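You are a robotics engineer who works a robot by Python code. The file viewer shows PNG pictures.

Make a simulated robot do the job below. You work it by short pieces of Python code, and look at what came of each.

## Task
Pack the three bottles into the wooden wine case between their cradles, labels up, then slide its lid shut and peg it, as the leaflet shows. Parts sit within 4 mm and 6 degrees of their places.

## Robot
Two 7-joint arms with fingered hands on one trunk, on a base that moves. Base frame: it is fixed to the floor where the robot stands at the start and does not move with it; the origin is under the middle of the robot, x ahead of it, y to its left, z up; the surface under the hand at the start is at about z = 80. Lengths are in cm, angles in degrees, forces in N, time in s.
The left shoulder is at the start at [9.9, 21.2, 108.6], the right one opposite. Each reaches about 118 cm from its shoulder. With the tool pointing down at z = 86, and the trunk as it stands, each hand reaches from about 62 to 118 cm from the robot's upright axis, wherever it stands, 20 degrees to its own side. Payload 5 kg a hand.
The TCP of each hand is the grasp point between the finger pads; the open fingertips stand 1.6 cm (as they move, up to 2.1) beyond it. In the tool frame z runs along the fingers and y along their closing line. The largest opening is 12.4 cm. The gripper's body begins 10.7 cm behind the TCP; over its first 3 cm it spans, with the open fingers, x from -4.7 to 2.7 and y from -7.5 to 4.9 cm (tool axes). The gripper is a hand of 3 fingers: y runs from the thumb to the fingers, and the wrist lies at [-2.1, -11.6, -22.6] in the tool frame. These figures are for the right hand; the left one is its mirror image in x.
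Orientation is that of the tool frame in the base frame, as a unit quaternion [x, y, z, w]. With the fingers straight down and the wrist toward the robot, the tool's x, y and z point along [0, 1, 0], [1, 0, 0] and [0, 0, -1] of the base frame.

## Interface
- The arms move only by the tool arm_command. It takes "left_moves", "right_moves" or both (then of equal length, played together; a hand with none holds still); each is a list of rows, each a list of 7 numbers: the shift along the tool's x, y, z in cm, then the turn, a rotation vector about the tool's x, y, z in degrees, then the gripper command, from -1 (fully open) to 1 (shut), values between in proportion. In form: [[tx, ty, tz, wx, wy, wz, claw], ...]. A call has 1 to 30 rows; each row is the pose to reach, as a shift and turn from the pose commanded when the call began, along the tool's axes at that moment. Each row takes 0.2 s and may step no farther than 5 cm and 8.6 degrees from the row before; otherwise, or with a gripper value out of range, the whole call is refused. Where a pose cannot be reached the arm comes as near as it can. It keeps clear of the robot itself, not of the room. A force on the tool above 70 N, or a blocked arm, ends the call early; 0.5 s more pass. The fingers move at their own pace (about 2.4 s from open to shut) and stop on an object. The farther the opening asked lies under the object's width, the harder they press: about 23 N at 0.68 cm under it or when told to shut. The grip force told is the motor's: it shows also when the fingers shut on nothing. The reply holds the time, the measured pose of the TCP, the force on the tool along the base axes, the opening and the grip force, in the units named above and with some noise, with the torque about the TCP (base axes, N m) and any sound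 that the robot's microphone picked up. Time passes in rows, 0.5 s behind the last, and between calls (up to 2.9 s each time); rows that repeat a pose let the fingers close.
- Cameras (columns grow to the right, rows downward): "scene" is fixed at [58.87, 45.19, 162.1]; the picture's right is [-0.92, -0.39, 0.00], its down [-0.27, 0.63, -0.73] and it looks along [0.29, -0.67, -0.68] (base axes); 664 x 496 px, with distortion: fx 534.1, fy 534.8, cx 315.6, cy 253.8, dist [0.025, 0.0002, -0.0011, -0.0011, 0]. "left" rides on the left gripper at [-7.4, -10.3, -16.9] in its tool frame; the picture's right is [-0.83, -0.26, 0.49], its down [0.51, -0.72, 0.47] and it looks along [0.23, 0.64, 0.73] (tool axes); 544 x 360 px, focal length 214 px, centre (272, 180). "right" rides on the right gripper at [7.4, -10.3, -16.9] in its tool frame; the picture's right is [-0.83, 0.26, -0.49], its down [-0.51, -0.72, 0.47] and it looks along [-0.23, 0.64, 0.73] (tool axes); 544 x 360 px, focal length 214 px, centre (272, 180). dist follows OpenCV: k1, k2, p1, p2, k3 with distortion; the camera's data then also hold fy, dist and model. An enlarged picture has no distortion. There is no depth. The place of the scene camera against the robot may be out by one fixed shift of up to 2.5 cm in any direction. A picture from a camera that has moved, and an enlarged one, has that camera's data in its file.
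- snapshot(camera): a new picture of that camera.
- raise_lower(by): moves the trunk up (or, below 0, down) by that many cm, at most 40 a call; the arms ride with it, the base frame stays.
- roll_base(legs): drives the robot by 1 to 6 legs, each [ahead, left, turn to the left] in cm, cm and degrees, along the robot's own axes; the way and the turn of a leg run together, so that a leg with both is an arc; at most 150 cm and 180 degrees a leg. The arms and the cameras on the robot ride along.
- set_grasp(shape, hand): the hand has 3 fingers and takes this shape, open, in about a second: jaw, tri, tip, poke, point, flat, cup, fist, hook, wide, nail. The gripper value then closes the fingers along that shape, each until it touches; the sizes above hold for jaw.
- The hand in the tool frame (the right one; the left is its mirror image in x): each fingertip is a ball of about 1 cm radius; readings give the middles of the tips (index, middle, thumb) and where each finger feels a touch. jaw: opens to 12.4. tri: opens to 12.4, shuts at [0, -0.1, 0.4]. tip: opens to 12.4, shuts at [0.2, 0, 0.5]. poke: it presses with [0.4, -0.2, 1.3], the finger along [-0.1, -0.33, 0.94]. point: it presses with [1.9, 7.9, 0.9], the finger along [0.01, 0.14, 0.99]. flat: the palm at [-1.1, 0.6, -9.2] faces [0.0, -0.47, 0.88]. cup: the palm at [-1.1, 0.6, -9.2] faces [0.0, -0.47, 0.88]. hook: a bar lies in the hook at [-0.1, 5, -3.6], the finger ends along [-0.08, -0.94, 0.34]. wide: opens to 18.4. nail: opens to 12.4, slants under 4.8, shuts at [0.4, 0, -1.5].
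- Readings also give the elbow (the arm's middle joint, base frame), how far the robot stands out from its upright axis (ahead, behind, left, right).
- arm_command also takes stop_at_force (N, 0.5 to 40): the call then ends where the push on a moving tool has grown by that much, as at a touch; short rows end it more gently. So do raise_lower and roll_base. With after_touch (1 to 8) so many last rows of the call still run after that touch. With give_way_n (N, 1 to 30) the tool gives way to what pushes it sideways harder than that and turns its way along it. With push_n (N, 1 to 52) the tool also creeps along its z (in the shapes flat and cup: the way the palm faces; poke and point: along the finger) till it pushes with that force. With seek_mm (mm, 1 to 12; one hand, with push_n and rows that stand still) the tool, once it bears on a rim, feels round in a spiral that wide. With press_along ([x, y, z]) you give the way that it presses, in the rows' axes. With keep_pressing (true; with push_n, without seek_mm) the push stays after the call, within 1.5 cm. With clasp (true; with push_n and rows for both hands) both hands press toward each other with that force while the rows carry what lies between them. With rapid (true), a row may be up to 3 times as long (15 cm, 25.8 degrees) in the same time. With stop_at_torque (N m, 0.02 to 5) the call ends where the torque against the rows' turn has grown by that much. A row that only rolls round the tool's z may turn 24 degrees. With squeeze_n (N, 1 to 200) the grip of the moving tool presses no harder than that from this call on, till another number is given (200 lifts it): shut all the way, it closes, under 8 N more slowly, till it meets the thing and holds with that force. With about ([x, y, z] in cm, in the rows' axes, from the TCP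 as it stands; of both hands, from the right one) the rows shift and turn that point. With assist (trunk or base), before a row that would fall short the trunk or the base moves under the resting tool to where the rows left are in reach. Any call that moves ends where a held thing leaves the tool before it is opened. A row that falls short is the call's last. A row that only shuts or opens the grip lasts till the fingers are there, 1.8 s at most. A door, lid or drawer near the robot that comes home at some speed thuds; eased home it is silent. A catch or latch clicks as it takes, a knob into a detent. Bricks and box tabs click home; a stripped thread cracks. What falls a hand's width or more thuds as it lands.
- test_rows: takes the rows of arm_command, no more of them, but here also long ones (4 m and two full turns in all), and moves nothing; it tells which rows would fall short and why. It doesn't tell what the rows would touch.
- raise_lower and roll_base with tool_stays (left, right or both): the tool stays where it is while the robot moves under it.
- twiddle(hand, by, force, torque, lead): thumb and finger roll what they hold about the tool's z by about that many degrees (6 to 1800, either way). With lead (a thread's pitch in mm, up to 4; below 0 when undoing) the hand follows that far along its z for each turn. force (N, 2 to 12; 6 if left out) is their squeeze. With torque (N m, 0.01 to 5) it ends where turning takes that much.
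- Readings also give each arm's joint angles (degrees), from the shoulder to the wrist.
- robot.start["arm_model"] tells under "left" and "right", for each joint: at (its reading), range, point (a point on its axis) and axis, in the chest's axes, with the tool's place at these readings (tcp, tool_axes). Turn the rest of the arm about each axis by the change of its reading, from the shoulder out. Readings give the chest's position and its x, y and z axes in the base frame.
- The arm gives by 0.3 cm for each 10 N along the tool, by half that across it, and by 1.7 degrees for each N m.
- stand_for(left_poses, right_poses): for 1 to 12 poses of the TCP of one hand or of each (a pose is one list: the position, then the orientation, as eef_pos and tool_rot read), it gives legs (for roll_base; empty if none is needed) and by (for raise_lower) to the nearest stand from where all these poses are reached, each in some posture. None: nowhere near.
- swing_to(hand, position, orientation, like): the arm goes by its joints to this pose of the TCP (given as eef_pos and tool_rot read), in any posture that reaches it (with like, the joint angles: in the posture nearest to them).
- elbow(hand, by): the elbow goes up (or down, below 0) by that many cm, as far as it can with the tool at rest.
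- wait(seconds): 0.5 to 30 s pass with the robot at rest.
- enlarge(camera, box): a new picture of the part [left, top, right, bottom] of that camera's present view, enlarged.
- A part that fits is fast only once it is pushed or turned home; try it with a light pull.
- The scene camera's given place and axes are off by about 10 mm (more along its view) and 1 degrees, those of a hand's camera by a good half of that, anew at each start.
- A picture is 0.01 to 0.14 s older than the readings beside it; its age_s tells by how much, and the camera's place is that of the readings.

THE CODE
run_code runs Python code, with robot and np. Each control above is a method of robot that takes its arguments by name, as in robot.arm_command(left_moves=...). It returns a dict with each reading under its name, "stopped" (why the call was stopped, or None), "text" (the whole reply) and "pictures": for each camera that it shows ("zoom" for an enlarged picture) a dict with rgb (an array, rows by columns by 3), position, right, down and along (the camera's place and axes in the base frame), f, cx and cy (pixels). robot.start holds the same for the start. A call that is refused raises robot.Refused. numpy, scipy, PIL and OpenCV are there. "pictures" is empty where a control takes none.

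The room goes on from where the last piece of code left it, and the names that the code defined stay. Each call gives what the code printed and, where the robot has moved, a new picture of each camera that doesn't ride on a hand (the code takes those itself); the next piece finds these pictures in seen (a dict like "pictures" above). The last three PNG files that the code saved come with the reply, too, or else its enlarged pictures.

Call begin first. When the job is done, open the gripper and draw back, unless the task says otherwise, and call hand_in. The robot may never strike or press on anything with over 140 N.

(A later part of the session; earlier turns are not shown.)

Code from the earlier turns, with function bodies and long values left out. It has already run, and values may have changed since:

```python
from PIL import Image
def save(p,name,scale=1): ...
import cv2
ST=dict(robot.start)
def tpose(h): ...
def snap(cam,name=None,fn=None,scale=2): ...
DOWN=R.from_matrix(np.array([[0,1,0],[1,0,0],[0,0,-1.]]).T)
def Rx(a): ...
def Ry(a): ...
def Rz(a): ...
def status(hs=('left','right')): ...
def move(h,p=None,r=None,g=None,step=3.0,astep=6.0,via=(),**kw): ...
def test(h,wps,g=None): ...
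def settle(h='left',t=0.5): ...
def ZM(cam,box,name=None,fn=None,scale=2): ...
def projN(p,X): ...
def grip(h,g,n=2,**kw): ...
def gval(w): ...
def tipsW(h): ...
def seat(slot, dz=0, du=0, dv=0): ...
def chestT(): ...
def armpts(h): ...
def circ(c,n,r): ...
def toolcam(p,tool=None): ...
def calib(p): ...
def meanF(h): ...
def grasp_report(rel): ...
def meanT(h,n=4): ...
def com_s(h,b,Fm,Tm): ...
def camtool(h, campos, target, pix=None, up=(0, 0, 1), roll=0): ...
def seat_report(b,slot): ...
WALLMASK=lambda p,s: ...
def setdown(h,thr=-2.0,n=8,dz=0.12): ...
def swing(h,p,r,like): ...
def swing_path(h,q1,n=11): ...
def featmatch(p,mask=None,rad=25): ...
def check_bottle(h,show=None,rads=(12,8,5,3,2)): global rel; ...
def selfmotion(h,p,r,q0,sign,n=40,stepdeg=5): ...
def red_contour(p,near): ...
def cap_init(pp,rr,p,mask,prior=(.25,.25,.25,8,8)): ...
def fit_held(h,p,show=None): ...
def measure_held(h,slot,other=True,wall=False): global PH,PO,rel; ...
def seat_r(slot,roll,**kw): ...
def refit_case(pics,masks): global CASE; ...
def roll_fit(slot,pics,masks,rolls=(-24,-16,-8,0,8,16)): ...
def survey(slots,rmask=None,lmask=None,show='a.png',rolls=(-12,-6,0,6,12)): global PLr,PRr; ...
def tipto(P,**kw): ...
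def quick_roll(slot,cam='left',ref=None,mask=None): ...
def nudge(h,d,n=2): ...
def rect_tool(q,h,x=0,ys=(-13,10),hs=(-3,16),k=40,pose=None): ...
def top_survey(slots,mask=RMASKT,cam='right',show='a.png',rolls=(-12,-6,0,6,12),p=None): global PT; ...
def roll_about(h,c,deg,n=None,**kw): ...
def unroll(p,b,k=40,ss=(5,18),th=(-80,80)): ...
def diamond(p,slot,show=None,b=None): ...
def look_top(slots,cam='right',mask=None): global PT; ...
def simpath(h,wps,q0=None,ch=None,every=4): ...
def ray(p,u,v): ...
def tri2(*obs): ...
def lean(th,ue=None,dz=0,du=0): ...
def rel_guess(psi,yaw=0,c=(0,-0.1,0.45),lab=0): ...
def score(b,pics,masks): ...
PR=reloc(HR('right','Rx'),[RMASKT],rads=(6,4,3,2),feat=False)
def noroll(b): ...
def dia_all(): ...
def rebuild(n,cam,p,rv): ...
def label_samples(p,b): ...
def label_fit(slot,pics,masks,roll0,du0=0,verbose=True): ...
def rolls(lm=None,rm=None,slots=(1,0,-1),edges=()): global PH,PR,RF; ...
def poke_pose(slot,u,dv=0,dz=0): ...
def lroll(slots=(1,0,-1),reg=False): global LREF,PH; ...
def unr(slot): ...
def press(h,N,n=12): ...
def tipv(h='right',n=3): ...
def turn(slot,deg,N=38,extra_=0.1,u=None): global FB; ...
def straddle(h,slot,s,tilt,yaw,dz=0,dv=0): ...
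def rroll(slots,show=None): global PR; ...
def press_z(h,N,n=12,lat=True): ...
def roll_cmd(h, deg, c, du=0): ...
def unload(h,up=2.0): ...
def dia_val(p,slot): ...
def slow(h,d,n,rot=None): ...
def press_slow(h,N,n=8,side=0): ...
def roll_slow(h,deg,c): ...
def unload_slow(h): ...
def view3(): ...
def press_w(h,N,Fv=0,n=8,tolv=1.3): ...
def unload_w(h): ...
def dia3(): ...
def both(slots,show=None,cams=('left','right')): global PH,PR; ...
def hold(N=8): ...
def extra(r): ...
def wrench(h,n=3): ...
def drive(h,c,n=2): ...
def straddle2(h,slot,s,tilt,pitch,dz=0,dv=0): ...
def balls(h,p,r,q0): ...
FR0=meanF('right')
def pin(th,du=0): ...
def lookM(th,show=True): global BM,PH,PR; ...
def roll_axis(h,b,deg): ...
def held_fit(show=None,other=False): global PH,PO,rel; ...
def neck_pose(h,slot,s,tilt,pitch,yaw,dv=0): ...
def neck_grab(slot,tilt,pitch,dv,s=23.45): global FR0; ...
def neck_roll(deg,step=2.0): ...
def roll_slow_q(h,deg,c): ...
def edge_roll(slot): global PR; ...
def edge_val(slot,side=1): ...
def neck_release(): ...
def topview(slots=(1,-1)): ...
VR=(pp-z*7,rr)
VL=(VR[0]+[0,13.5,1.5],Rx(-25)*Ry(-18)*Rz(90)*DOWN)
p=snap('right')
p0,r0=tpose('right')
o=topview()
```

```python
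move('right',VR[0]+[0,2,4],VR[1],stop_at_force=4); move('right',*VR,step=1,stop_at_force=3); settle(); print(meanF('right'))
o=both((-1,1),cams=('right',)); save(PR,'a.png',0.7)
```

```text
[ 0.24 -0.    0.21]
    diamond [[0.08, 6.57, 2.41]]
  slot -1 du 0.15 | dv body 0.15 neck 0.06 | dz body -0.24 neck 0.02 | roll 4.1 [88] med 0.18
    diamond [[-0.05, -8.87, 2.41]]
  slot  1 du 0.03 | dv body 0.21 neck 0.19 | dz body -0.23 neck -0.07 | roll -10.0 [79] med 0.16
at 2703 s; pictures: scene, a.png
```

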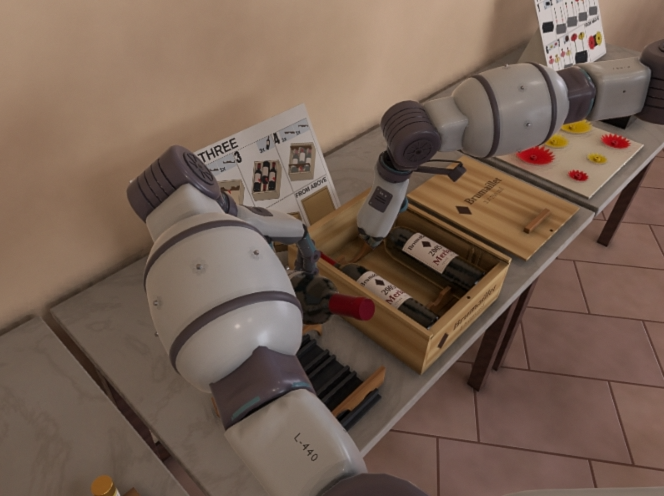

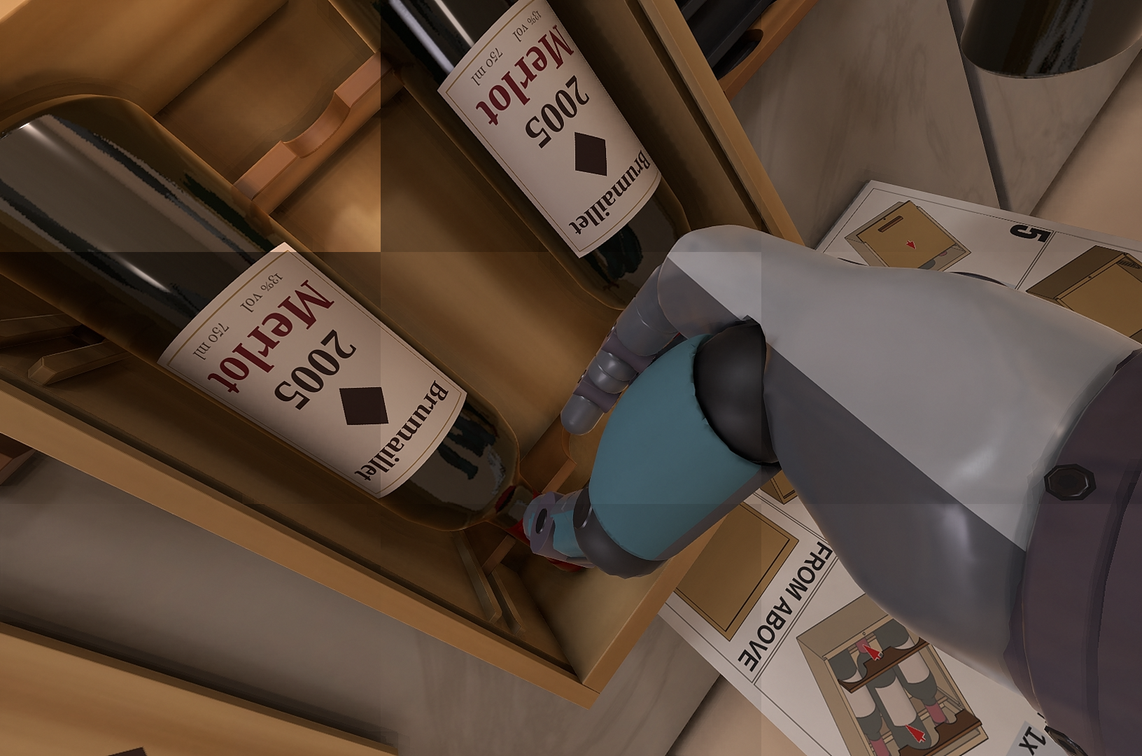

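```python
move('right',VR[0]+[0,2,4],VR[1],stop_at_force=4)
pp,rr=neck_pose('right',-1,23.45,33,18,90,dv=0.12)
move('right',pp-rr.apply([0,0,7])+[0,0,1],rr,stop_at_force=4)
ok=neck_grab(-1,33,18,0.12); print(ok, ST['right_opening'] if 'right_opening' in ST else '')
o=both((-1,1),cams=('right',)); save(PR,'a.png',0.7)
```

```text
[-0.03  0.24 -0.14] None
right opening 2.81 grip 1.6 tips [[0.2, 2.3, 0.53], [-1.31, -0.42, -6.14], [-0.06, -2.52, 0.24]] 
    [ 0.34 -0.11 -0.05] [[0.24, 1.55, 0.41], None, [0.1, -1.6, 0.27]]
right opening 2.59 grip 8.1 tips [[0.19, 2.19, 0.38], [-1.27, -0.37, -6.97], [0.05, -2.44, 0.33]] 
    [ 0.57 -0.13 -0.14] [[0.19, 1.47, 0.48], None, [0.09, -1.63, 0.29]]
right opening 2.25 grip 23.0 tips [[0.24, 2.16, 0.46], [-1.29, -0.32, -7.14], [0.02, -2.33, 0.3]] 
    [-0.55 -1.39 -0.09] [[0.21, 1.51, 0.43], None, [0.15, -1.51, 0.35]]
    [-0.09  0.05  0.54] [[0.25, 1.53, 0.43], None, [0.11, -1.53, 0.29]]
True 2.23
    diamond [[0.08, 6.64, 2.44]]
  slot -1 du 0.15 | dv body 0.21 neck 0.14 | dz body -0.21 neck 0.06 | roll 3.7 [85] med 0.24
    diamond [[0.76, -9.34, 0.29]]
at 2727 s; pictures: scene, a.png
```

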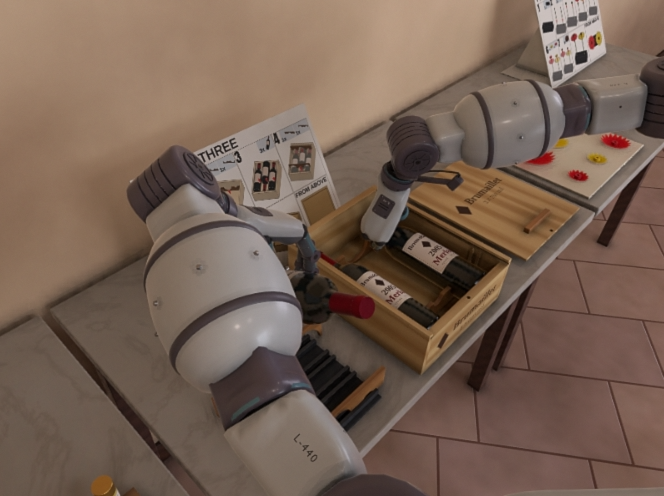

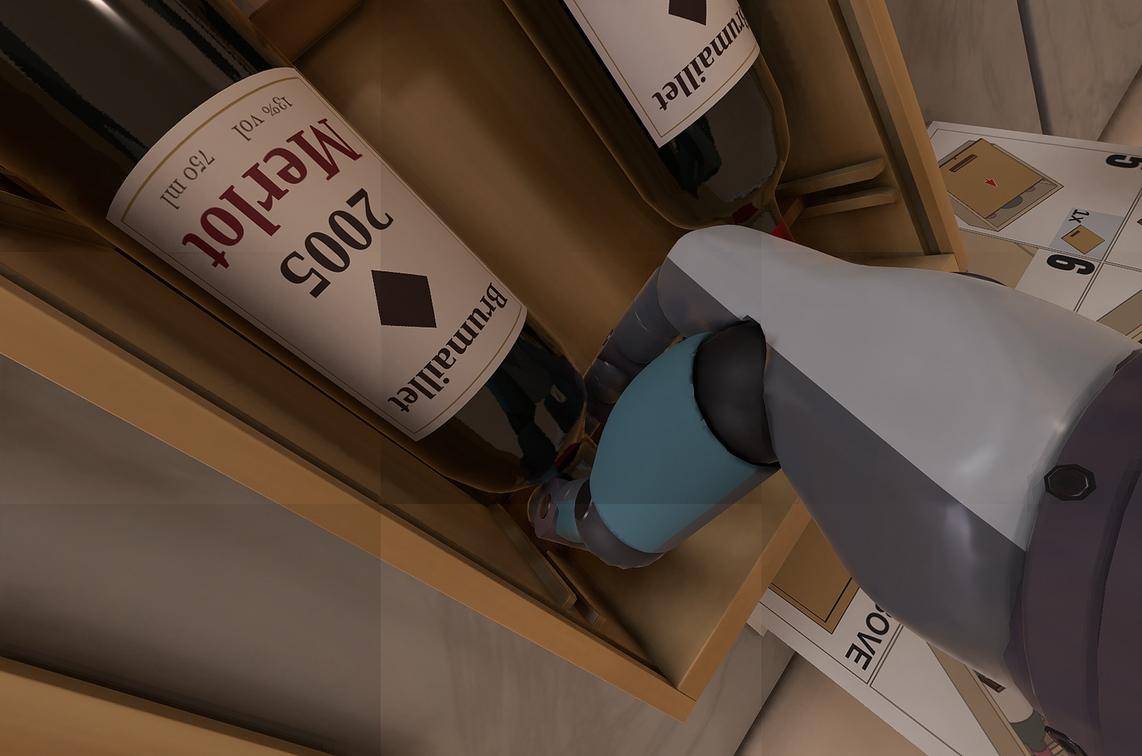

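```python
for k in range(3):
    neck_roll(-1.5); settle(); o=both((-1,),cams=('right',)); print(wrench('right'))
    if o[-1][5]<0.8: break
```

```text
F [ 0.  -0.1  0.4]
    diamond [[0.16, 6.35, 2.43]]
  slot -1 du 0.23 | dv body 0.26 neck 0.26 | dz body -0.26 neck 0.00 | roll 2.3 [86] med 0.22
(array([1.36, 0.15, 0.61]), array([-1.07, -3.65, -3.67]), array([ 88.45, -11.29,  85.13]))
   F [1.5 1.4 0.7]
    diamond [[0.04, 3.62, 2.42]]
  slot -1 du 0.10 | dv body 0.19 neck 0.21 | dz body -0.24 neck 0.02 | roll 0.7 [86] med 0.24
(array([ 1.66, -0.19,  0.36]), array([-3.4 ,  0.45,  1.33]), array([ 88.42, -11.11,  85.17]))
at 2737 s; pictures: scene, 4976_zoom.png, 4977_zoom.png, 4978_zoom.png
```

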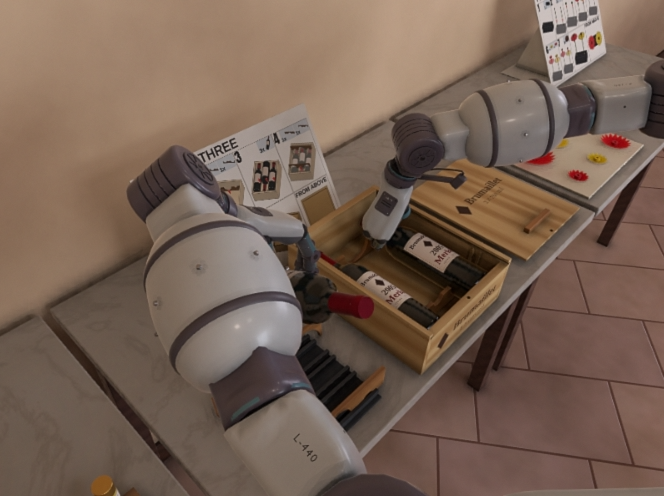

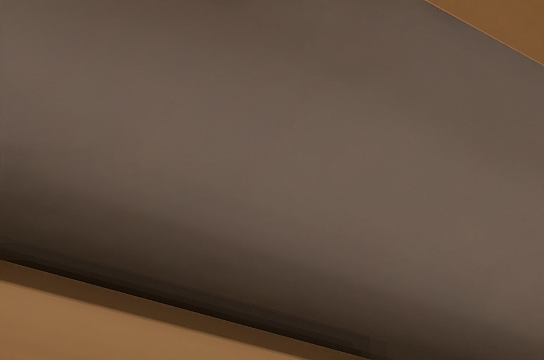

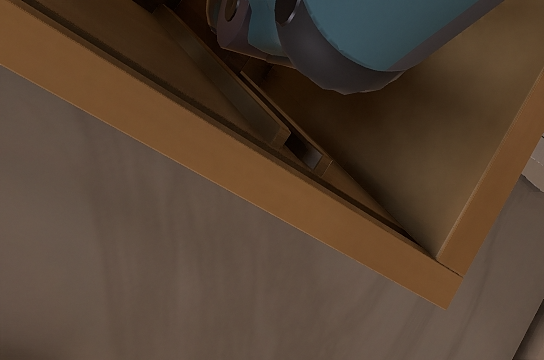

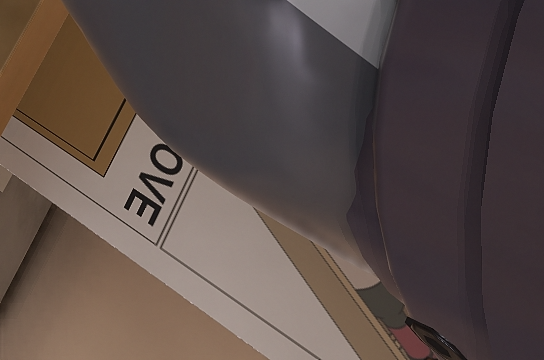

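```python
neck_release()
move('right',*VR,step=1,stop_at_force=3); settle(); o=both((-1,1),cams=('right',))
move('right',VR[0]+[0,2,5],VR[1],stop_at_force=4)
pp,rr=neck_pose('right',1,23.45,-33,11,90,dv=0.08)
print(pp,pp-rr.apply([0,0,7]))
print(test('right',[(np.array([86,-3,97]),Ry(-11)*Rz(90)*DOWN),(pp-rr.apply([0,0,8]),rr),(pp,rr)]))
```

```text
right opening 2.41 grip 8.4 tips [[0.22, 2.15, 0.5], [-1.29, -0.32, -7.14], [0.23, -2.4, 0.42]] 
right opening 2.69 grip 2.5 tips [[0.23, 2.25, 0.46], [-1.28, -0.42, -6.4], [0.14, -2.48, 0.28]] 
right opening 3.58 grip 0.1 tips [[0.06, 2.74, 0.53], [-1.22, -0.4, -5.65], [0.1, -2.78, 0.27]] 
  released [-0.15  0.05 -0.13] None
    diamond [[-0.01, 4.97, 2.4]]
  slot -1 du 0.06 | dv body 0.14 neck 0.08 | dz body -0.23 neck 0.01 | roll 2.6 [88] med 0.20
    diamond [[-0.05, -8.91, 2.41]]
  slot  1 du 0.03 | dv body 0.22 neck 0.19 | dz body -0.23 neck -0.07 | roll -10.0 [79] med 0.16
[88.37  4.4  85.38] [87.04  0.66 91.14]
every row is in reach
right fingertips at the last pose, as now bent (base frame): [[85.0, -26.0, 86.4], [82.8, -31.8, 89.9], [83.1, -30.5, 83.5]]
{'stopped': None, 'text': 'every row is in reach\nright fingertips at the last pose, as now bent (base frame): [[85.0, -26.0, 86.4], [82.8, -31.8, 89.9], [83.1, -30.5, 83.5]]', 'every row is in reach': '', 'right fingertips at the last pose, as now bent (base frame)': [[85.0, -26.0, 86.4], [82.8, -31.8, 89.9], [83.1, -30.5, 83.5]], 'pictures': {}}
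at 2752 s; pictures: scene, 4998_zoom.png, 4999_zoom.png, 5000_zoom.png
```

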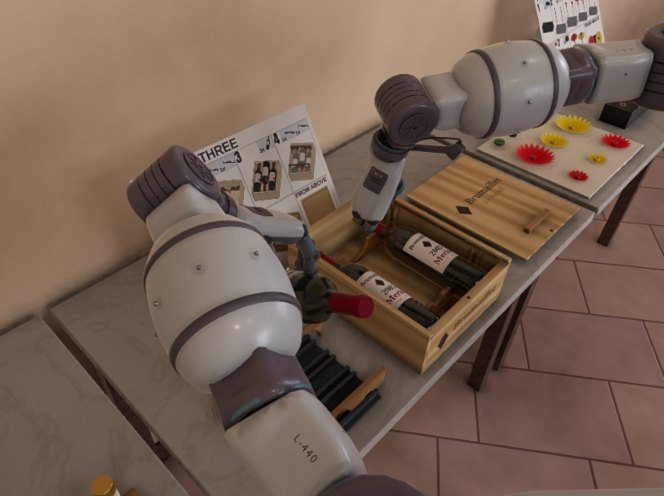

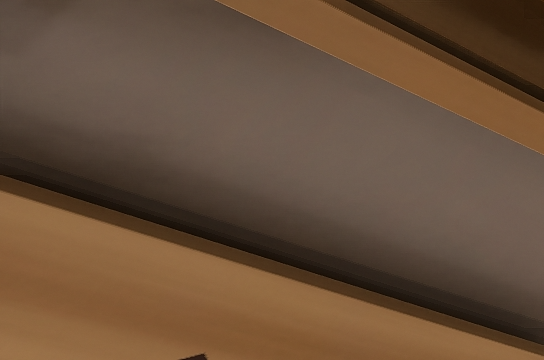

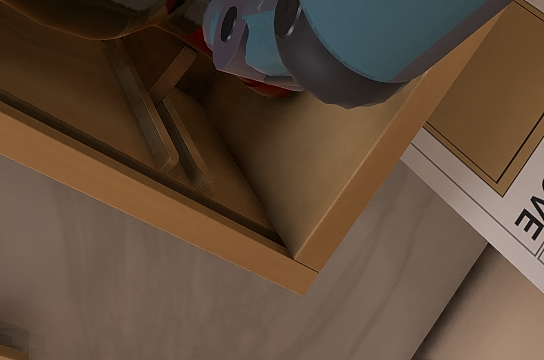

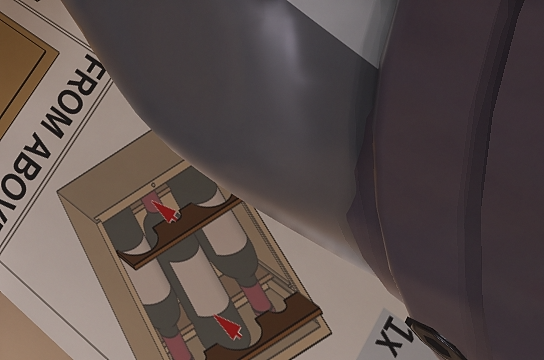

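```python
ps=snap('scene')
for s in (1,0,-1):
    sp,sr=seat(s); print(s,projN(ps,np.array([sp+sr.apply([3.7,0,15.0])])))
pz=ZM('scene',[345,215,465,305]); save(pz,'a.png',1.5)
for s in (1,-1): print(dia_val(pz,s))
```

```text
1 [[377.72 278.58]]
0 [[404.61 258.77]]
-1 [[427.18 239.02]]
(np.float64(1.0411504424780986), np.float64(7.537214453163982), np.float64(1.695))
(np.float64(1.0984245214881216), np.float64(17.45819965776804), np.float64(1.730625))
at 2752 s; pictures: a.png
```

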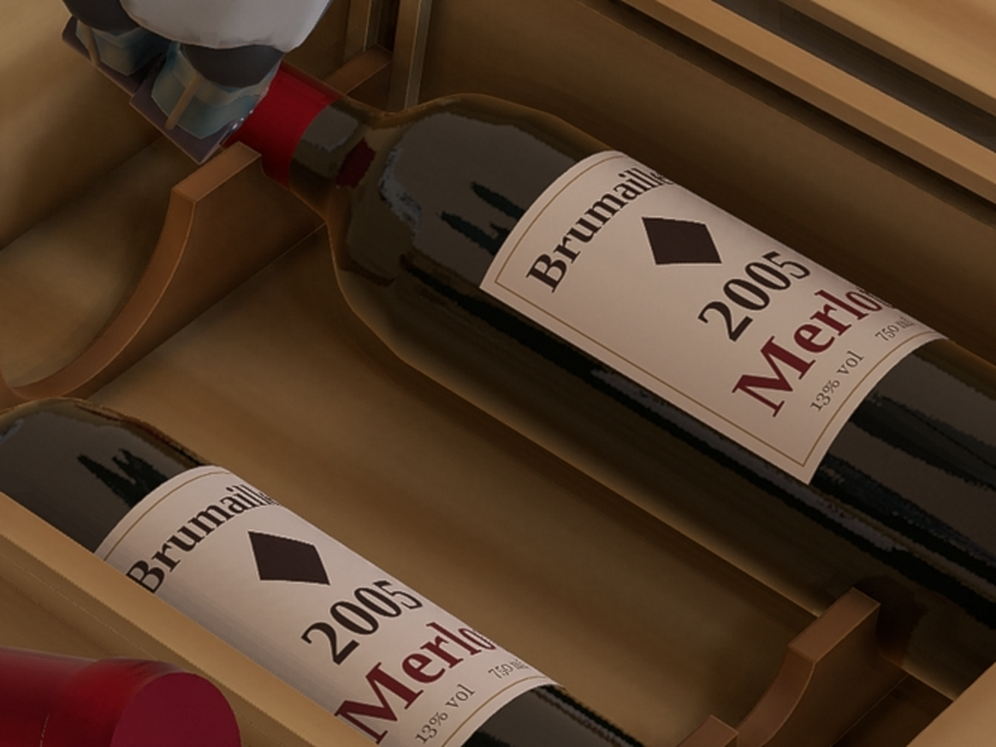

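```python
from scipy.optimize import least_squares
def dia_px(p,guess):
    g=np.asarray(p['rgb']).astype('float32').mean(-1); x,y=int(guess[0]),int(guess[1]); w=48
    sub=g[y-w:y+w,x-w:x+w]; bg=np.percentile(sub,80); m=(sub<0.5*bg).astype('uint8'); m=cv2.morphologyEx(m,cv2.MORPH_OPEN,np.ones((7,7),'uint8'))
    n,lab,st,ce=cv2.connectedComponentsWithStats(m); 
    c=[j for j in range(1,n) if 600<st[j,4]<1500]
    if not c: return None
    j=min(c,key=lambda j:np.hypot(*(ce[j]-w))); mm=cv2.dilate((lab==j).astype('uint8'),np.ones((3,3),'uint8'))>0
    lo=np.median(sub[lab==j]); wt=np.clip((bg*0.9-sub)/(bg*0.9-lo),0,1)*mm; Y,X=np.mgrid[:2*w,:2*w]
    return np.array([(wt*X).sum()/wt.sum()+x-w+.5,(wt*Y).sum()/wt.sum()+y-w+.5]),wt.sum()
def diaX(slot,du,roll,dv=0.1):
    sp,sr=seat(slot,du=du,dv=dv); return sp+(Rx(-roll)*sr).apply([3.6,0,13.0])
SB=[345,215,465,305]
pz=ZM('scene',SB)
obs={1:dia_px(pz,(290/1.5,560/1.5)),-1:dia_px(pz,(682/1.5,240/1.5))}; print(obs)
ref={1:(0.03,-10.0),-1:(0.08,2.6)}
SOFF={s:obs[s][0]-projN(pz,np.array([diaX(s,*ref[s])]))[0] for s in obs}; SOFF[0]=(SOFF[1]+SOFF[-1])/2; print(SOFF)
def sdia(slots=(1,-1),pr=True):
    p=ZM('scene',SB); out={}
    for s in slots:
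        o=dia_px(p,projN(p,np.array([diaX(s,0,0)]))[0]+SOFF[s])
        if o is None: continue
        r=least_squares(lambda y:projN(p,np.array([diaX(s,y[0],y[1])]))[0]+SOFF[s]-o[0],[0,0]); out[s]=(round(float(r.x[0]),2),round(float(r.x[1]),1),int(o[1]))
    if pr: print('   scene',out)
    return out
for i in range(3): sdia()
```

```text
{1: (array([191.28, 373.25]), np.float32(1245.3043)), -1: (array([453.5 , 161.31]), np.float32(1203.4984))}
{1: array([-43.86,  -2.43]), -1: array([-39.3 ,  -1.32]), 0: array([-41.58,  -1.88])}
   scene {1: (0.03, -10.0, 1243), -1: (0.08, 2.6, 1205)}
   scene {1: (0.03, -10.0, 1243), -1: (0.08, 2.6, 1204)}
   scene {1: (0.03, -10.0, 1243), -1: (0.08, 2.6, 1204)}
at 2752 s; pictures: 5007_zoom.png, 5008_zoom.png, 5009_zoom.png
```

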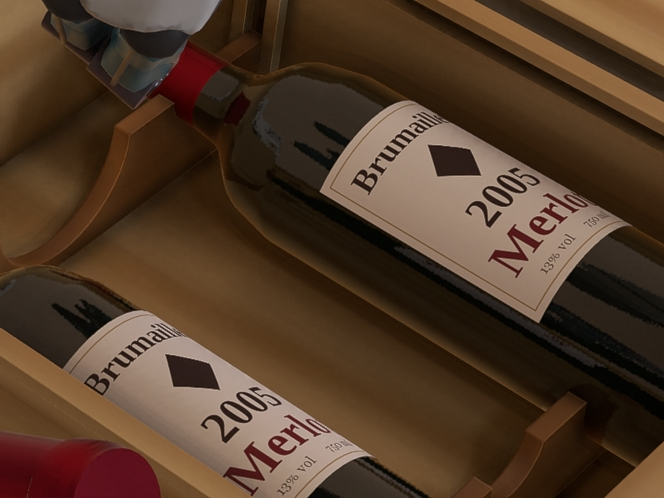

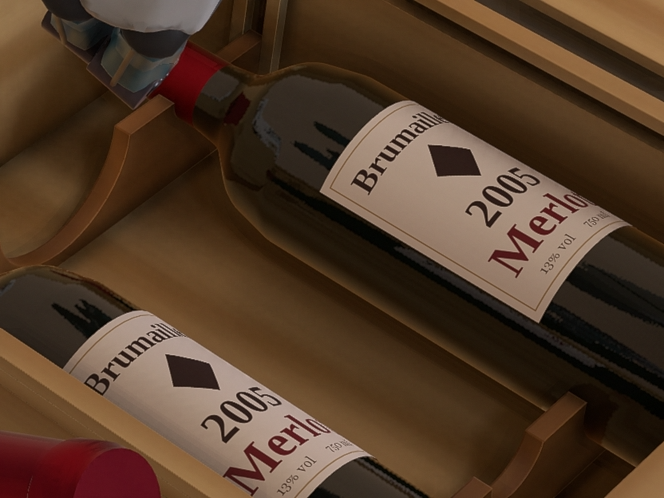

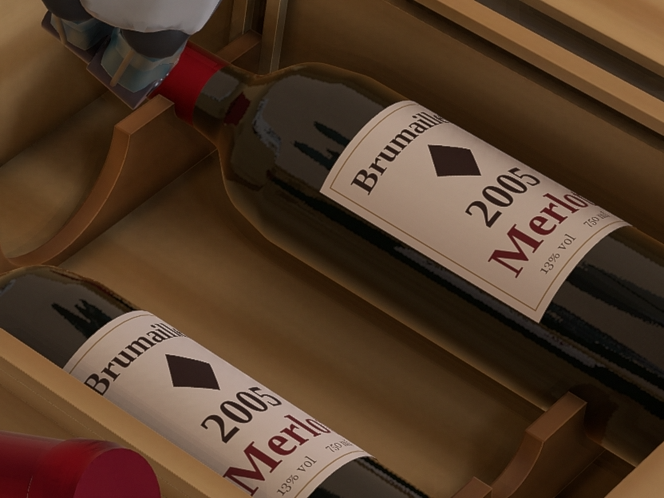

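```python
pp,rr=neck_pose('right',-1,23.45,33,18,90,dv=0.12)
move('right',pp-rr.apply([0,0,7])+[0,0,1],rr,stop_at_force=4); sdia()
robot.wait(seconds=10); sdia()
ok=neck_grab(-1,33,18,0.12); sdia()
for k in range(3):
    neck_roll(-1.2); settle(); o=sdia(); print(wrench('right'))
o=both((-1,),cams=('right',)); save(PR,'a.png',0.4)
```

```text
scene {1: (0.03, -10.0, 1242), -1: (0.08, 2.6, 1204)}
   scene {1: (0.03, -10.0, 1241), -1: (0.08, 2.6, 1204)}
[ 0.48 -0.01  0.07] None
right opening 2.65 grip 2.4 tips [[0.28, 2.28, 0.67], [-1.2, -0.4, -6.11], [-0.02, -2.58, 0.28]] 
    [0.41 0.67 0.  ] [[0.3, 1.5, 0.51], None, [0.06, -1.44, 0.22]]
right opening 2.57 grip 8.1 tips [[0.14, 2.17, 0.41], [-1.22, -0.33, -6.94], [-0.05, -2.42, 0.28]] 
    [0.61 0.44 0.25] [[0.26, 1.52, 0.54], None, [0.09, -1.52, 0.22]]
right opening 2.5 grip 22.7 tips [[0.37, 2.11, 0.5], [-1.24, -0.29, -7.08], [0.15, -2.27, 0.25]] 
    [3.04 0.45 0.03] [[0.45, 1.5, 0.45], None, [0.24, -1.47, 0.22]]
   scene {1: (0.02, -10.1, 1242), -1: (-0.01, 4.0, 1241)}
   F [2.  1.7 0.2]
   scene {1: (0.02, -10.2, 1243), -1: (-0.04, 4.0, 1248)}
(array([2.5 , 0.75, 0.39]), array([ 2.09, -5.27, -1.  ]), array([ 88.5 , -11.06,  85.4 ]))
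   F [ 1.4 -0.4  0.2]
   scene {1: (0.03, -10.1, 1245), -1: (-0.12, 2.4, 1223)}
(array([ 0.34, -0.02,  0.19]), array([-2.6 , -0.67,  4.  ]), array([ 88.54, -11.09,  85.38]))
   F [ 0.5 -0.1  0.3]
   scene {1: (0.02, -10.1, 1250), -1: (-0.17, 0.3, 1188)}
(array([-0.23,  0.69, -0.01]), array([ 1.73, -0.75,  2.  ]), array([ 88.56, -11.09,  85.37]))
    diamond [[-0.24, 1.61, 2.43]]
  slot -1 du -0.18 | dv body 0.08 neck 0.08 | dz body -0.19 neck 0.08 | roll 0.5 [85] med 0.26
at 2803 s; pictures: scene, a.png
```

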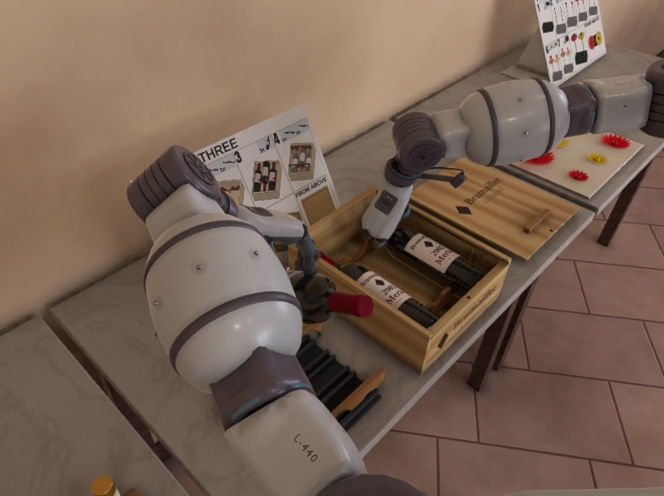

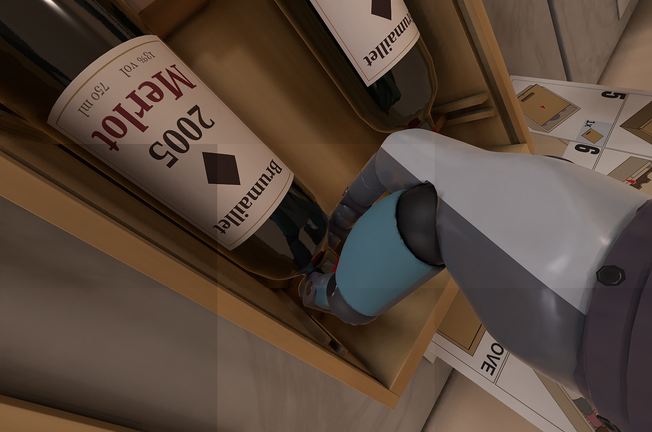

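```python
for k in range(4):
    slow('right',[0.1,0,0],5); settle(); o=sdia(); print(meanF('right')-FR0)
    if o[-1][0]>-0.06: break
```

```text
scene {1: (0.03, -10.3, 1245), -1: (-0.11, -0.2, 1188)}
[ 0.17 -0.31  0.51]
   scene {1: (0.03, -10.4, 1245), -1: (0.02, -0.1, 1193)}
[-0.36  0.76  0.28]
at 2815 s; pictures: scene, 5066_zoom.png, 5070_zoom.png
```

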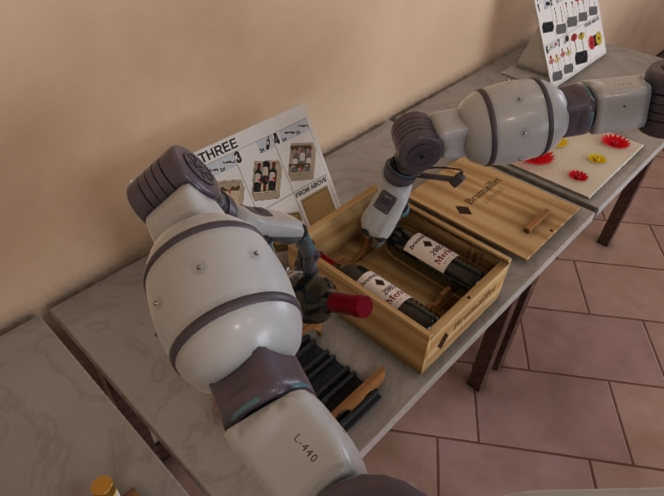

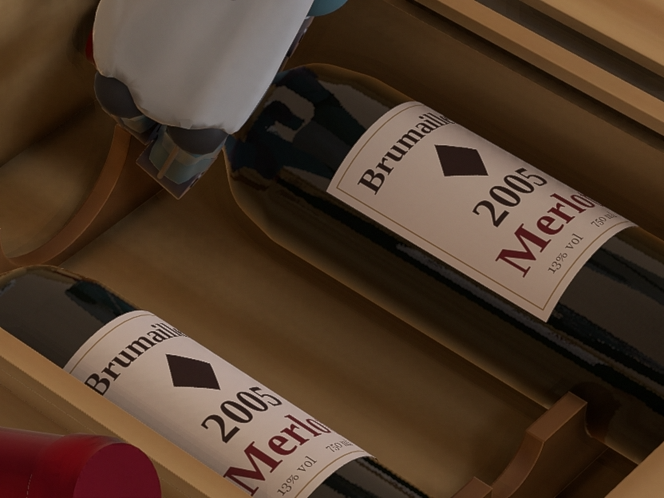

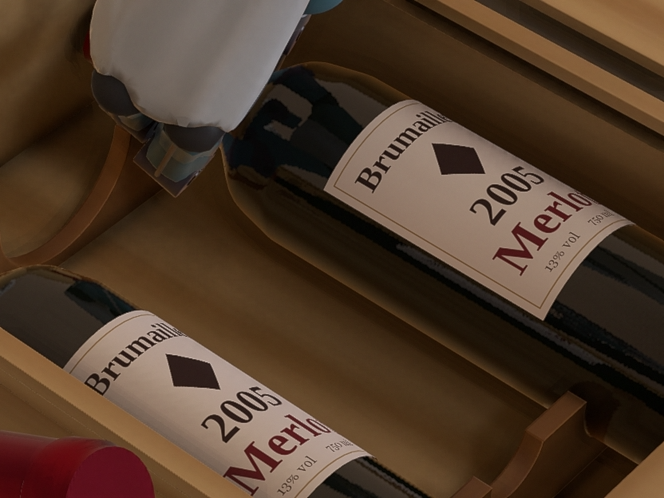

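```python
def blank():
    Image.new('RGB',(8,8)).save('z.png')
def neck_release2():
    for sq in (14,8,4,2):
        grip('right',1,3,squeeze_n=sq); sdia()
    grip('right',gval(3.6),4); print('  released',meanF('right')-FR0,ST['right_touch']); sdia()
    p0,r0=tpose('right'); move('right',p0-r0.apply([0,0,4]),r0,step=0.8,stop_at_force=3); move('right',p0-r0.apply([0,0,8])+[0,0,2],r0,step=2,stop_at_force=3); sdia()
neck_release2()
move('right',*VR,step=1,stop_at_force=3); settle(); o=both((-1,1),cams=('right',)); blank()
```

```text
right opening 2.34 grip 14.7 tips [[0.18, 2.13, 0.55], [-1.24, -0.29, -7.08], [0.13, -2.31, 0.28]] 
   scene {1: (0.04, -10.4, 1245), -1: (0.12, 0.5, 1191)}
right opening 2.47 grip 8.7 tips [[0.18, 2.13, 0.55], [-1.24, -0.29, -7.08], [0.08, -2.43, 0.21]] 
   scene {1: (0.04, -10.4, 1244), -1: (0.16, 2.2, 1210)}
right opening 2.47 grip 4.2 tips [[0.16, 2.16, 0.61], [-1.23, -0.3, -6.92], [0.08, -2.43, 0.21]] 
   scene {1: (0.04, -10.5, 1243), -1: (0.2, 2.1, 1212)}
right opening 2.42 grip 2.1 tips [[0.16, 2.16, 0.61], [-1.22, -0.44, -6.23], [0.0, -2.46, 0.4]] 
   scene {1: (0.04, -10.5, 1243), -1: (0.21, 0.7, 1193)}
right opening 3.59 grip 0.1 tips [[0.09, 2.94, 0.45], [-1.22, -0.44, -6.23], [0.1, -2.85, 0.38]] 
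  released [-1.79 -0.76 -0.6 ] [[-0.61, 3.05, 1.5], None, None]
   scene {1: (0.05, -10.5, 1244), -1: (0.23, 3.8, 1235)}
   scene {1: (0.05, -10.6, 1242), -1: (0.22, 3.7, 1236)}
    diamond [[0.12, 6.36, 2.41]]
  slot -1 du 0.20 | dv body 0.15 neck 0.04 | dz body -0.24 neck 0.01 | roll 4.1 [88] med 0.18
    diamond [[-0.06, -9.06, 2.42]]
  slot  1 du 0.02 | dv body 0.20 neck 0.17 | dz body -0.24 neck -0.07 | roll -10.0 [80] med 0.18
at 2832 s; pictures: scene, z.png
```

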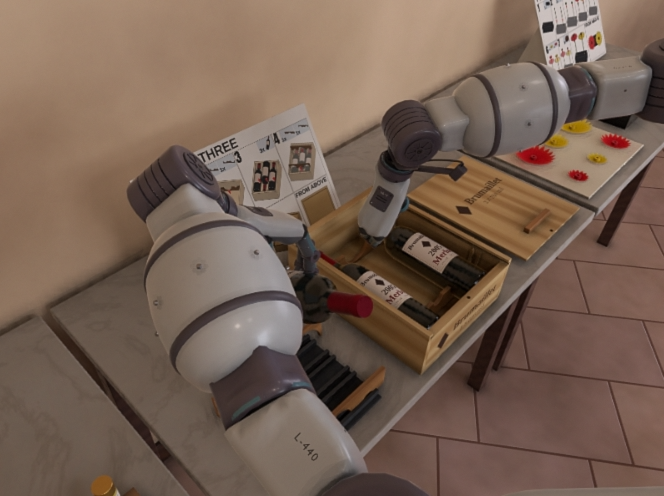

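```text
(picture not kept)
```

```python
move('right',VR[0]+[0,1,2],VR[1],stop_at_force=4)
ok=neck_grab(-1,34,18,0.10,s=23.45); sdia()
for k in range(7):
    neck_roll(-1.0); settle(); o=sdia(); print(wrench('right'))
    if o[-1][1]<-1.5: break
blank()
```

```text
[ 0.78 -0.01  0.02] None
right opening 2.61 grip 1.6 tips [[0.24, 2.19, 0.47], [-1.21, -0.44, -6.1], [-0.01, -2.61, 0.41]] 
    [ 0.12 -1.09  0.16] [[0.3, 1.38, 0.49], None, [0.06, -1.75, 0.28]]
    [-0.55  0.14 -0.27] [[0.36, 1.41, 0.46], None, [0.13, -1.7, 0.27]]
right opening 2.6 grip 7.7 tips [[0.21, 2.13, 0.53], [-1.17, -0.27, -7.04], [0.01, -2.51, 0.24]] 
    [ 0.93 -0.47  0.17] [[0.3, 1.48, 0.41], None, [0.17, -1.59, 0.31]]
right opening 2.29 grip 22.9 tips [[0.21, 2.13, 0.53], [-1.21, -0.33, -7.13], [-0.03, -2.42, 0.26]] 
    [ 0.87 -1.09  0.3 ] [[0.3, 1.54, 0.49], None, [0.1, -1.7, 0.31]]
    [ 0.71 -0.84 -0.13] [[0.25, 1.47, 0.47], None, [0.18, -1.62, 0.29]]
   scene {1: (0.04, -10.4, 1244), -1: (0.22, 4.3, 1250)}
   F [ 1.4 -0.9  0.3]
   scene {1: (0.04, -10.4, 1244), -1: (0.21, 4.3, 1244)}
(array([ 1.93, -1.08,  0.43]), array([ 1.6 , -4.03, -2.33]), array([ 88.48, -10.96,  85.3 ]))
   F [ 1.3  1.7 -0. ]
   scene {1: (0.04, -10.4, 1244), -1: (0.12, 2.5, 1229)}
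(array([ 1.9 , -0.23,  2.58]), array([-3.16, -1.97, -2.33]), array([ 88.3 , -11.09,  85.19]))
   F [ 0.  -0.1  0.8]
   scene {1: (0.04, -10.5, 1243), -1: (0.09, 0.9, 1205)}
(array([-0.18,  0.22,  0.38]), array([-1.49, -1.67, -1.33]), array([ 88.32, -11.1 ,  85.21]))
   F [ 1.2 -0.6  0.3]
   scene {1: (0.04, -10.4, 1245), -1: (0.05, 0.3, 1194)}
(array([ 0.85, -0.49,  0.05]), array([-2.29, -0.55,  0.67]), array([ 88.29, -11.09,  85.23]))
   F [0.  0.1 0.1]
   scene {1: (0.04, -10.4, 1245), -1: (0.05, -1.1, 1167)}
(array([-0.86, -0.5 , -0.15]), array([-0.42,  3.78,  4.67]), array([ 88.38, -11.05,  85.27]))
   F [-0.1  0.1 -0.3]
   scene {1: (0.04, -10.4, 1244), -1: (0.14, -2.2, 1144)}
(array([-0.45,  0.08,  0.04]), array([0.06, 0.74, 2.33]), array([ 88.44, -11.05,  85.34]))
at 2880 s; pictures: scene, z.png
```

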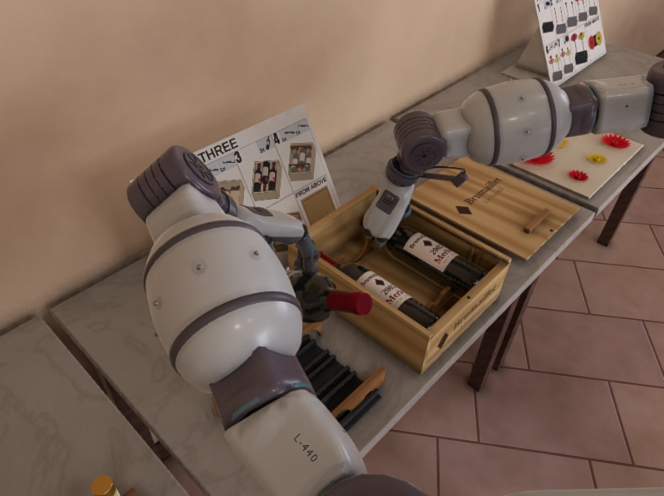

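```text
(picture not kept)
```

```python
def neck_release2(op=3.35):
    for sq in (8,2):
        grip('right',1,3,squeeze_n=sq); sdia()
    grip('right',gval(op),4); print('  released',meanF('right')-FR0,ST['right_touch']); sdia()
    p0,r0=tpose('right'); move('right',p0-r0.apply([0,0,4]),r0,step=0.8,stop_at_force=3); move('right',p0-r0.apply([0,0,8])+[0,0,2],r0,step=2,stop_at_force=3); sdia(); grip('right',gval(3.6),2)
slow('right',[-0.08,0,0],5); sdia()
neck_release2()
move('right',*VR,step=1,stop_at_force=3); settle(); o=both((-1,1),cams=('right',)); blank()
```

```text
scene {1: (0.04, -10.4, 1244), -1: (0.12, -2.3, 1141)}
right opening 2.36 grip 8.4 tips [[0.22, 2.17, 0.49], [-1.21, -0.33, -7.13], [0.13, -2.5, 0.44]] 
   scene {1: (0.04, -10.4, 1244), -1: (0.12, -2.5, 1135)}
right opening 2.49 grip 1.5 tips [[0.1, 2.28, 0.47], [-1.09, -0.42, -6.48], [-0.05, -2.55, 0.42]] 
   scene {1: (0.04, -10.4, 1244), -1: (0.12, -2.2, 1145)}
right opening 3.09 grip 0.1 tips [[0.09, 2.76, 0.62], [-1.31, -0.35, -5.67], [-0.01, -2.73, 0.5]] 
  released [-0.18 -0.21 -0.22] None
   scene {1: (0.04, -10.5, 1244), -1: (0.12, 1.1, 1185)}
   scene {1: (0.04, -10.5, 1243), -1: (0.12, 1.1, 1185)}
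right opening 3.2 grip 0.0 tips [[0.09, 2.76, 0.62], [-1.31, -0.35, -5.67], [-0.01, -2.85, 0.47]] 
    diamond [[0.09, 6.64, 2.4]]
  slot -1 du 0.16 | dv body 0.21 neck 0.29 | dz body -0.23 neck -0.03 | roll 2.3 [88] med 0.19
    diamond [[-0.13, -7.8, 2.38]]
  slot  1 du -0.03 | dv body 0.30 neck 0.39 | dz body -0.41 neck -0.23 | roll -9.5 [79] med 0.21
at 2894 s; pictures: scene, z.png
```

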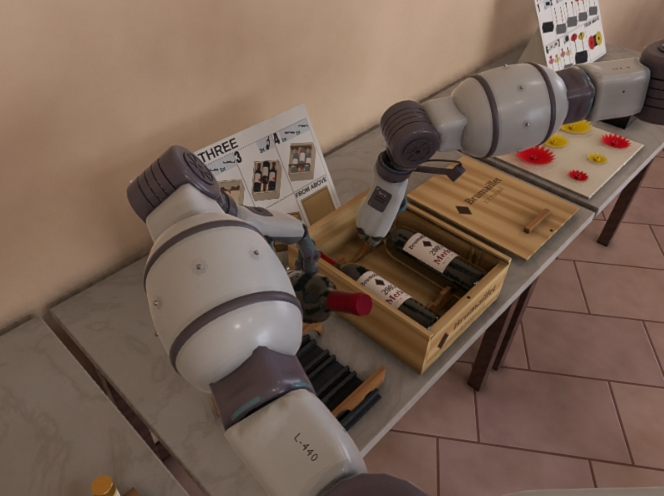

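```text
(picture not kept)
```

```python
move('right',VR[0]+[0,2,5],VR[1],stop_at_force=4)
pp,rr=neck_pose('right',1,23.45,-34,11,90,dv=0.10)
move('right',pp-rr.apply([0,0,8]),rr,via=[(np.array([86,-3,97]),Ry(-11)*Rz(90)*DOWN)],stop_at_force=4)
ok=neck_grab(1,-34,11,0.10); print(ok); sdia()
snap('scene',fn='a.png',scale=1.5); blank()
```

```text
[ 0.42 -0.13  0.54] None
right opening 2.59 grip 2.2 tips [[0.11, 2.31, 0.42], [-1.33, -0.41, -6.1], [0.06, -2.39, 0.31]] 
    [0.55 2.57 0.83] [[0.33, 1.58, 0.6], None, [0.15, -1.36, 0.25]]
    [-0.15  1.43  0.49] [[0.29, 1.51, 0.59], None, [0.07, -1.51, 0.28]]
    [1.28 0.03 0.87] [[0.3, 1.44, 0.64], None, [0.06, -1.5, 0.33]]
right opening 2.31 grip 8.3 tips [[0.17, 2.18, 0.63], [-1.26, -0.29, -7.1], [0.03, -2.38, 0.36]] 
    [1.39 0.7  0.69] [[0.3, 1.47, 0.6], None, [0.08, -1.61, 0.36]]
    [ 0.83 -1.92  0.47] [[0.26, 1.38, 0.6], None, [0.17, -1.54, 0.3]]
    [ 0.    0.21 -0.09] [[0.26, 1.49, 0.62], None, [0.07, -1.63, 0.26]]
right opening 2.27 grip 22.9 tips [[0.26, 2.09, 0.48], [-1.26, -0.29, -7.1], [0.07, -2.24, 0.26]] 
    [ 2.33 -0.18  0.42] [[0.33, 1.5, 0.48], None, [0.2, -1.57, 0.32]]
True
   scene {1: (-0.03, -10.5, 1255), -1: (0.11, 3.5, 1238)}
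at 2928 s; pictures: scene, a.png, z.png
```

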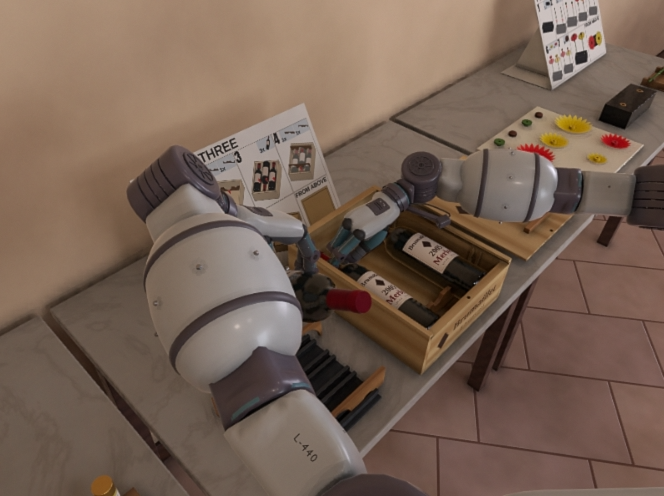

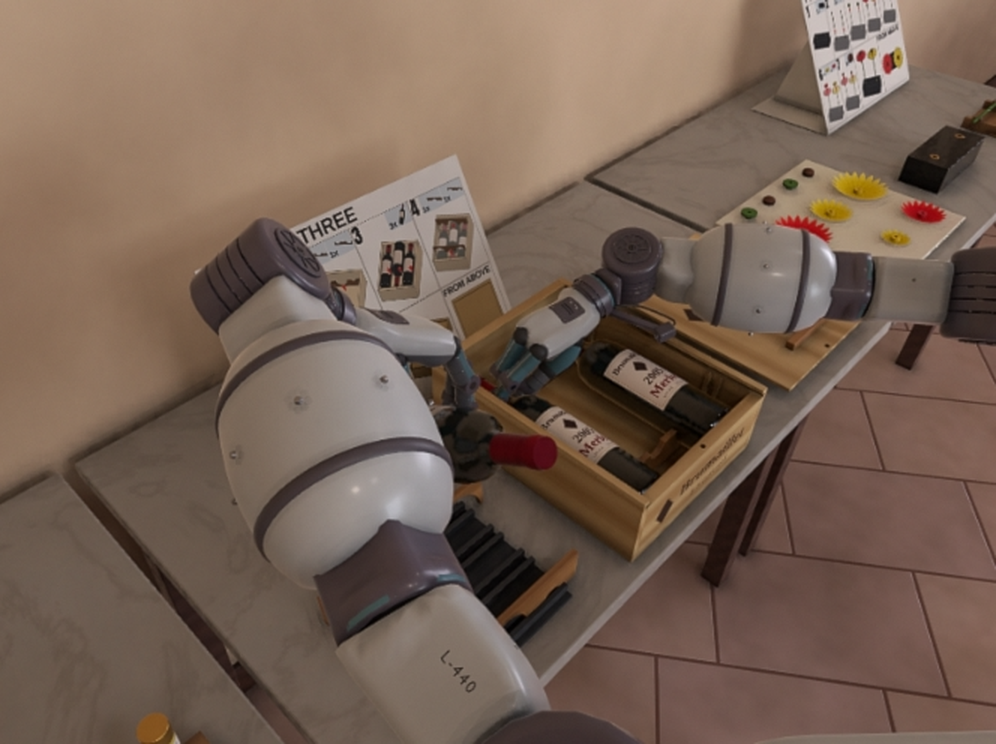

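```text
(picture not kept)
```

```python
for k in range(7):
    neck_roll(1.0); settle(); o=sdia(); 
    if o[1][1]>-3: break
print(tpose('right')[1].apply([0,0,1])); blank()
```

```text
F [ 1.5 -0.1  0.6]
   scene {1: (-0.04, -9.8, 1269), -1: (0.11, 3.5, 1237)}
   F [ 2.8 -0.4  0.9]
   scene {1: (-0.05, -8.9, 1288), -1: (0.11, 3.6, 1237)}
   F [ 3.1 -0.4  2. ]
   scene {1: (-0.08, -7.8, 1309), -1: (0.11, 3.5, 1237)}
   F [ 1.1  1.1 -1.7]
   scene {1: (-0.08, -7.1, 1328), -1: (0.11, 3.6, 1238)}
   F [ 1.4 -0.8 -0.4]
   scene {1: (-0.08, -6.3, 1341), -1: (0.11, 3.6, 1243)}
   F [-0.9  1.1 -2. ]
   scene {1: (-0.06, -6.5, 1347), -1: (0.12, 3.5, 1241)}
   F [-0.7  0.6 -0.4]
   scene {1: (-0.05, -6.3, 1352), -1: (0.12, 3.5, 1242)}
[ 0.19  0.45 -0.87]
at 2947 s; pictures: scene, z.png
```

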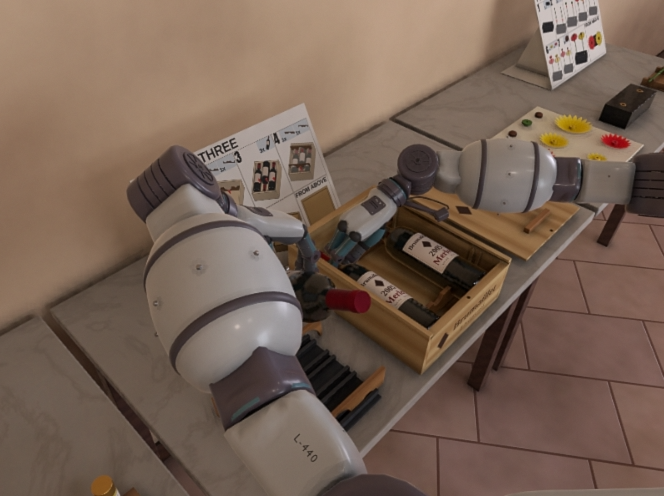

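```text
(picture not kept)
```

```python
print(wrench('right'))
for d in (0.08,0.08,0.08):
    slow('right',[d,0,0],8); settle(); o=sdia(); print(wrench('right'))
    if o[1][1]>-4: break
blank()
```

```text
(array([-1.42,  1.  , -0.23]), array([20.68,  2.09,  0.33]), array([88.43,  4.52, 85.47]))
   scene {1: (-0.04, -6.0, 1354), -1: (0.12, 3.5, 1240)}
(array([-2.81,  0.11, -0.59]), array([19.38,  2.66, -2.67]), array([88.44,  4.54, 85.47]))
   scene {1: (-0.0, -5.6, 1364), -1: (0.13, 3.5, 1236)}
(array([-4.03,  0.8 , -0.24]), array([16.73,  4.83, -1.33]), array([88.48,  4.49, 85.47]))
   scene {1: (0.0, -5.6, 1364), -1: (0.13, 3.5, 1236)}
(array([-3.92,  0.86, -0.36]), array([17.41,  4.02, -2.33]), array([88.48,  4.49, 85.47]))
at 2962 s; pictures: scene, z.png
```

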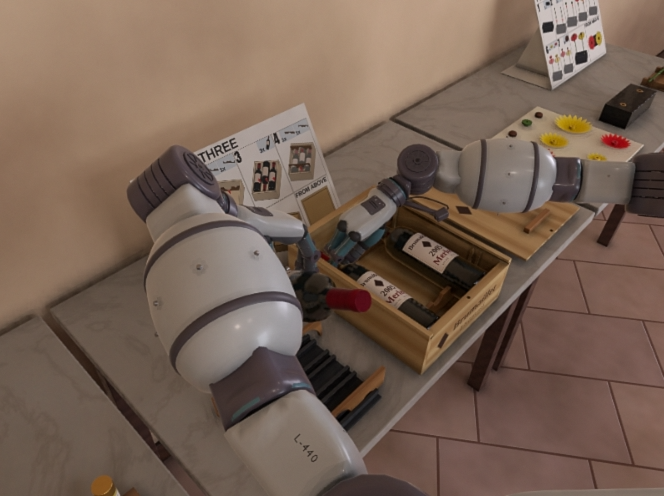

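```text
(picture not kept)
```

```python
for d in (0.1,0.1,0.1):
    slow('right',[d,0,0],8); settle(); o=sdia(); print(wrench('right'))
    if o[1][1]>-4 or o[1][0]>0.15: break
blank()
```

```text
   scene {1: (0.28, -3.1, 1423), -1: (0.12, 4.5, 1264)}
(array([-3.27,  0.59, -0.73]), array([ 6.72, 10.19, -9.33]), array([88.74,  4.41, 85.35]))
at 2969 s; pictures: scene, z.png
```

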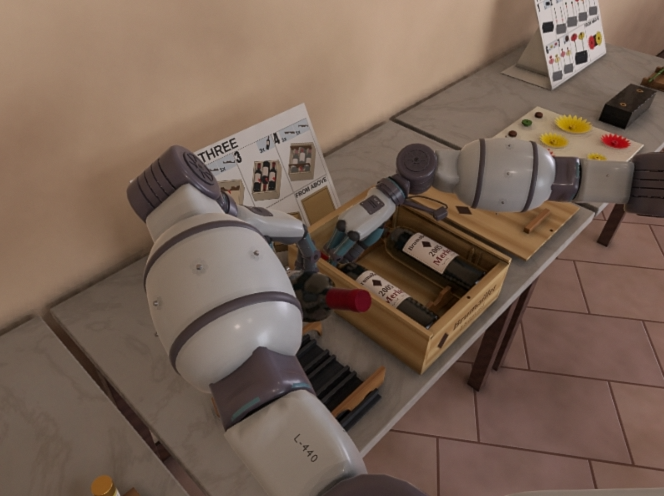

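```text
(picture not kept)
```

```python
for k in range(6):
    o=sdia(pr=False)
    if o[1][0]>0.08: slow('right',[-0.1,0,0],6)
    neck_roll(1.0); settle(); o=sdia(); print(wrench('right'))
    if o[1][1]>1.8: break
print(tpose('right')[1].apply([0,0,1])); blank()
```

```text
F [-0.6 -2.4 -0.8]
   scene {1: (0.25, -0.5, 1483), -1: (0.11, 8.3, 1338)}
(array([-0.27,  0.11, -0.21]), array([ 0.25,  1.18, -3.67]), array([88.66,  4.62, 85.5 ]))
   F [1.1 0.2 0.5]
   scene {1: (0.12, 0.3, 1511), -1: (0.11, 8.2, 1340)}
(array([0.3 , 0.07, 0.59]), array([-0.43,  1.98, -2.  ]), array([88.67,  4.54, 85.42]))
   F [ 0.7 -1.1  1.1]
   scene {-1: (0.11, 8.2, 1343)}
(array([0.81, 0.29, 0.53]), array([-0.12,  0.31, -4.33]), array([88.51,  4.5 , 85.4 ]))
Traceback (most recent call last):
  File "code191", line 5, in <module>
    if o[1][1]>1.8: break
       ~^^^
KeyError: 1
at 3002 s; pictures: scene, 5297_zoom.png, 5301_zoom.png, 5307_zoom.png
```

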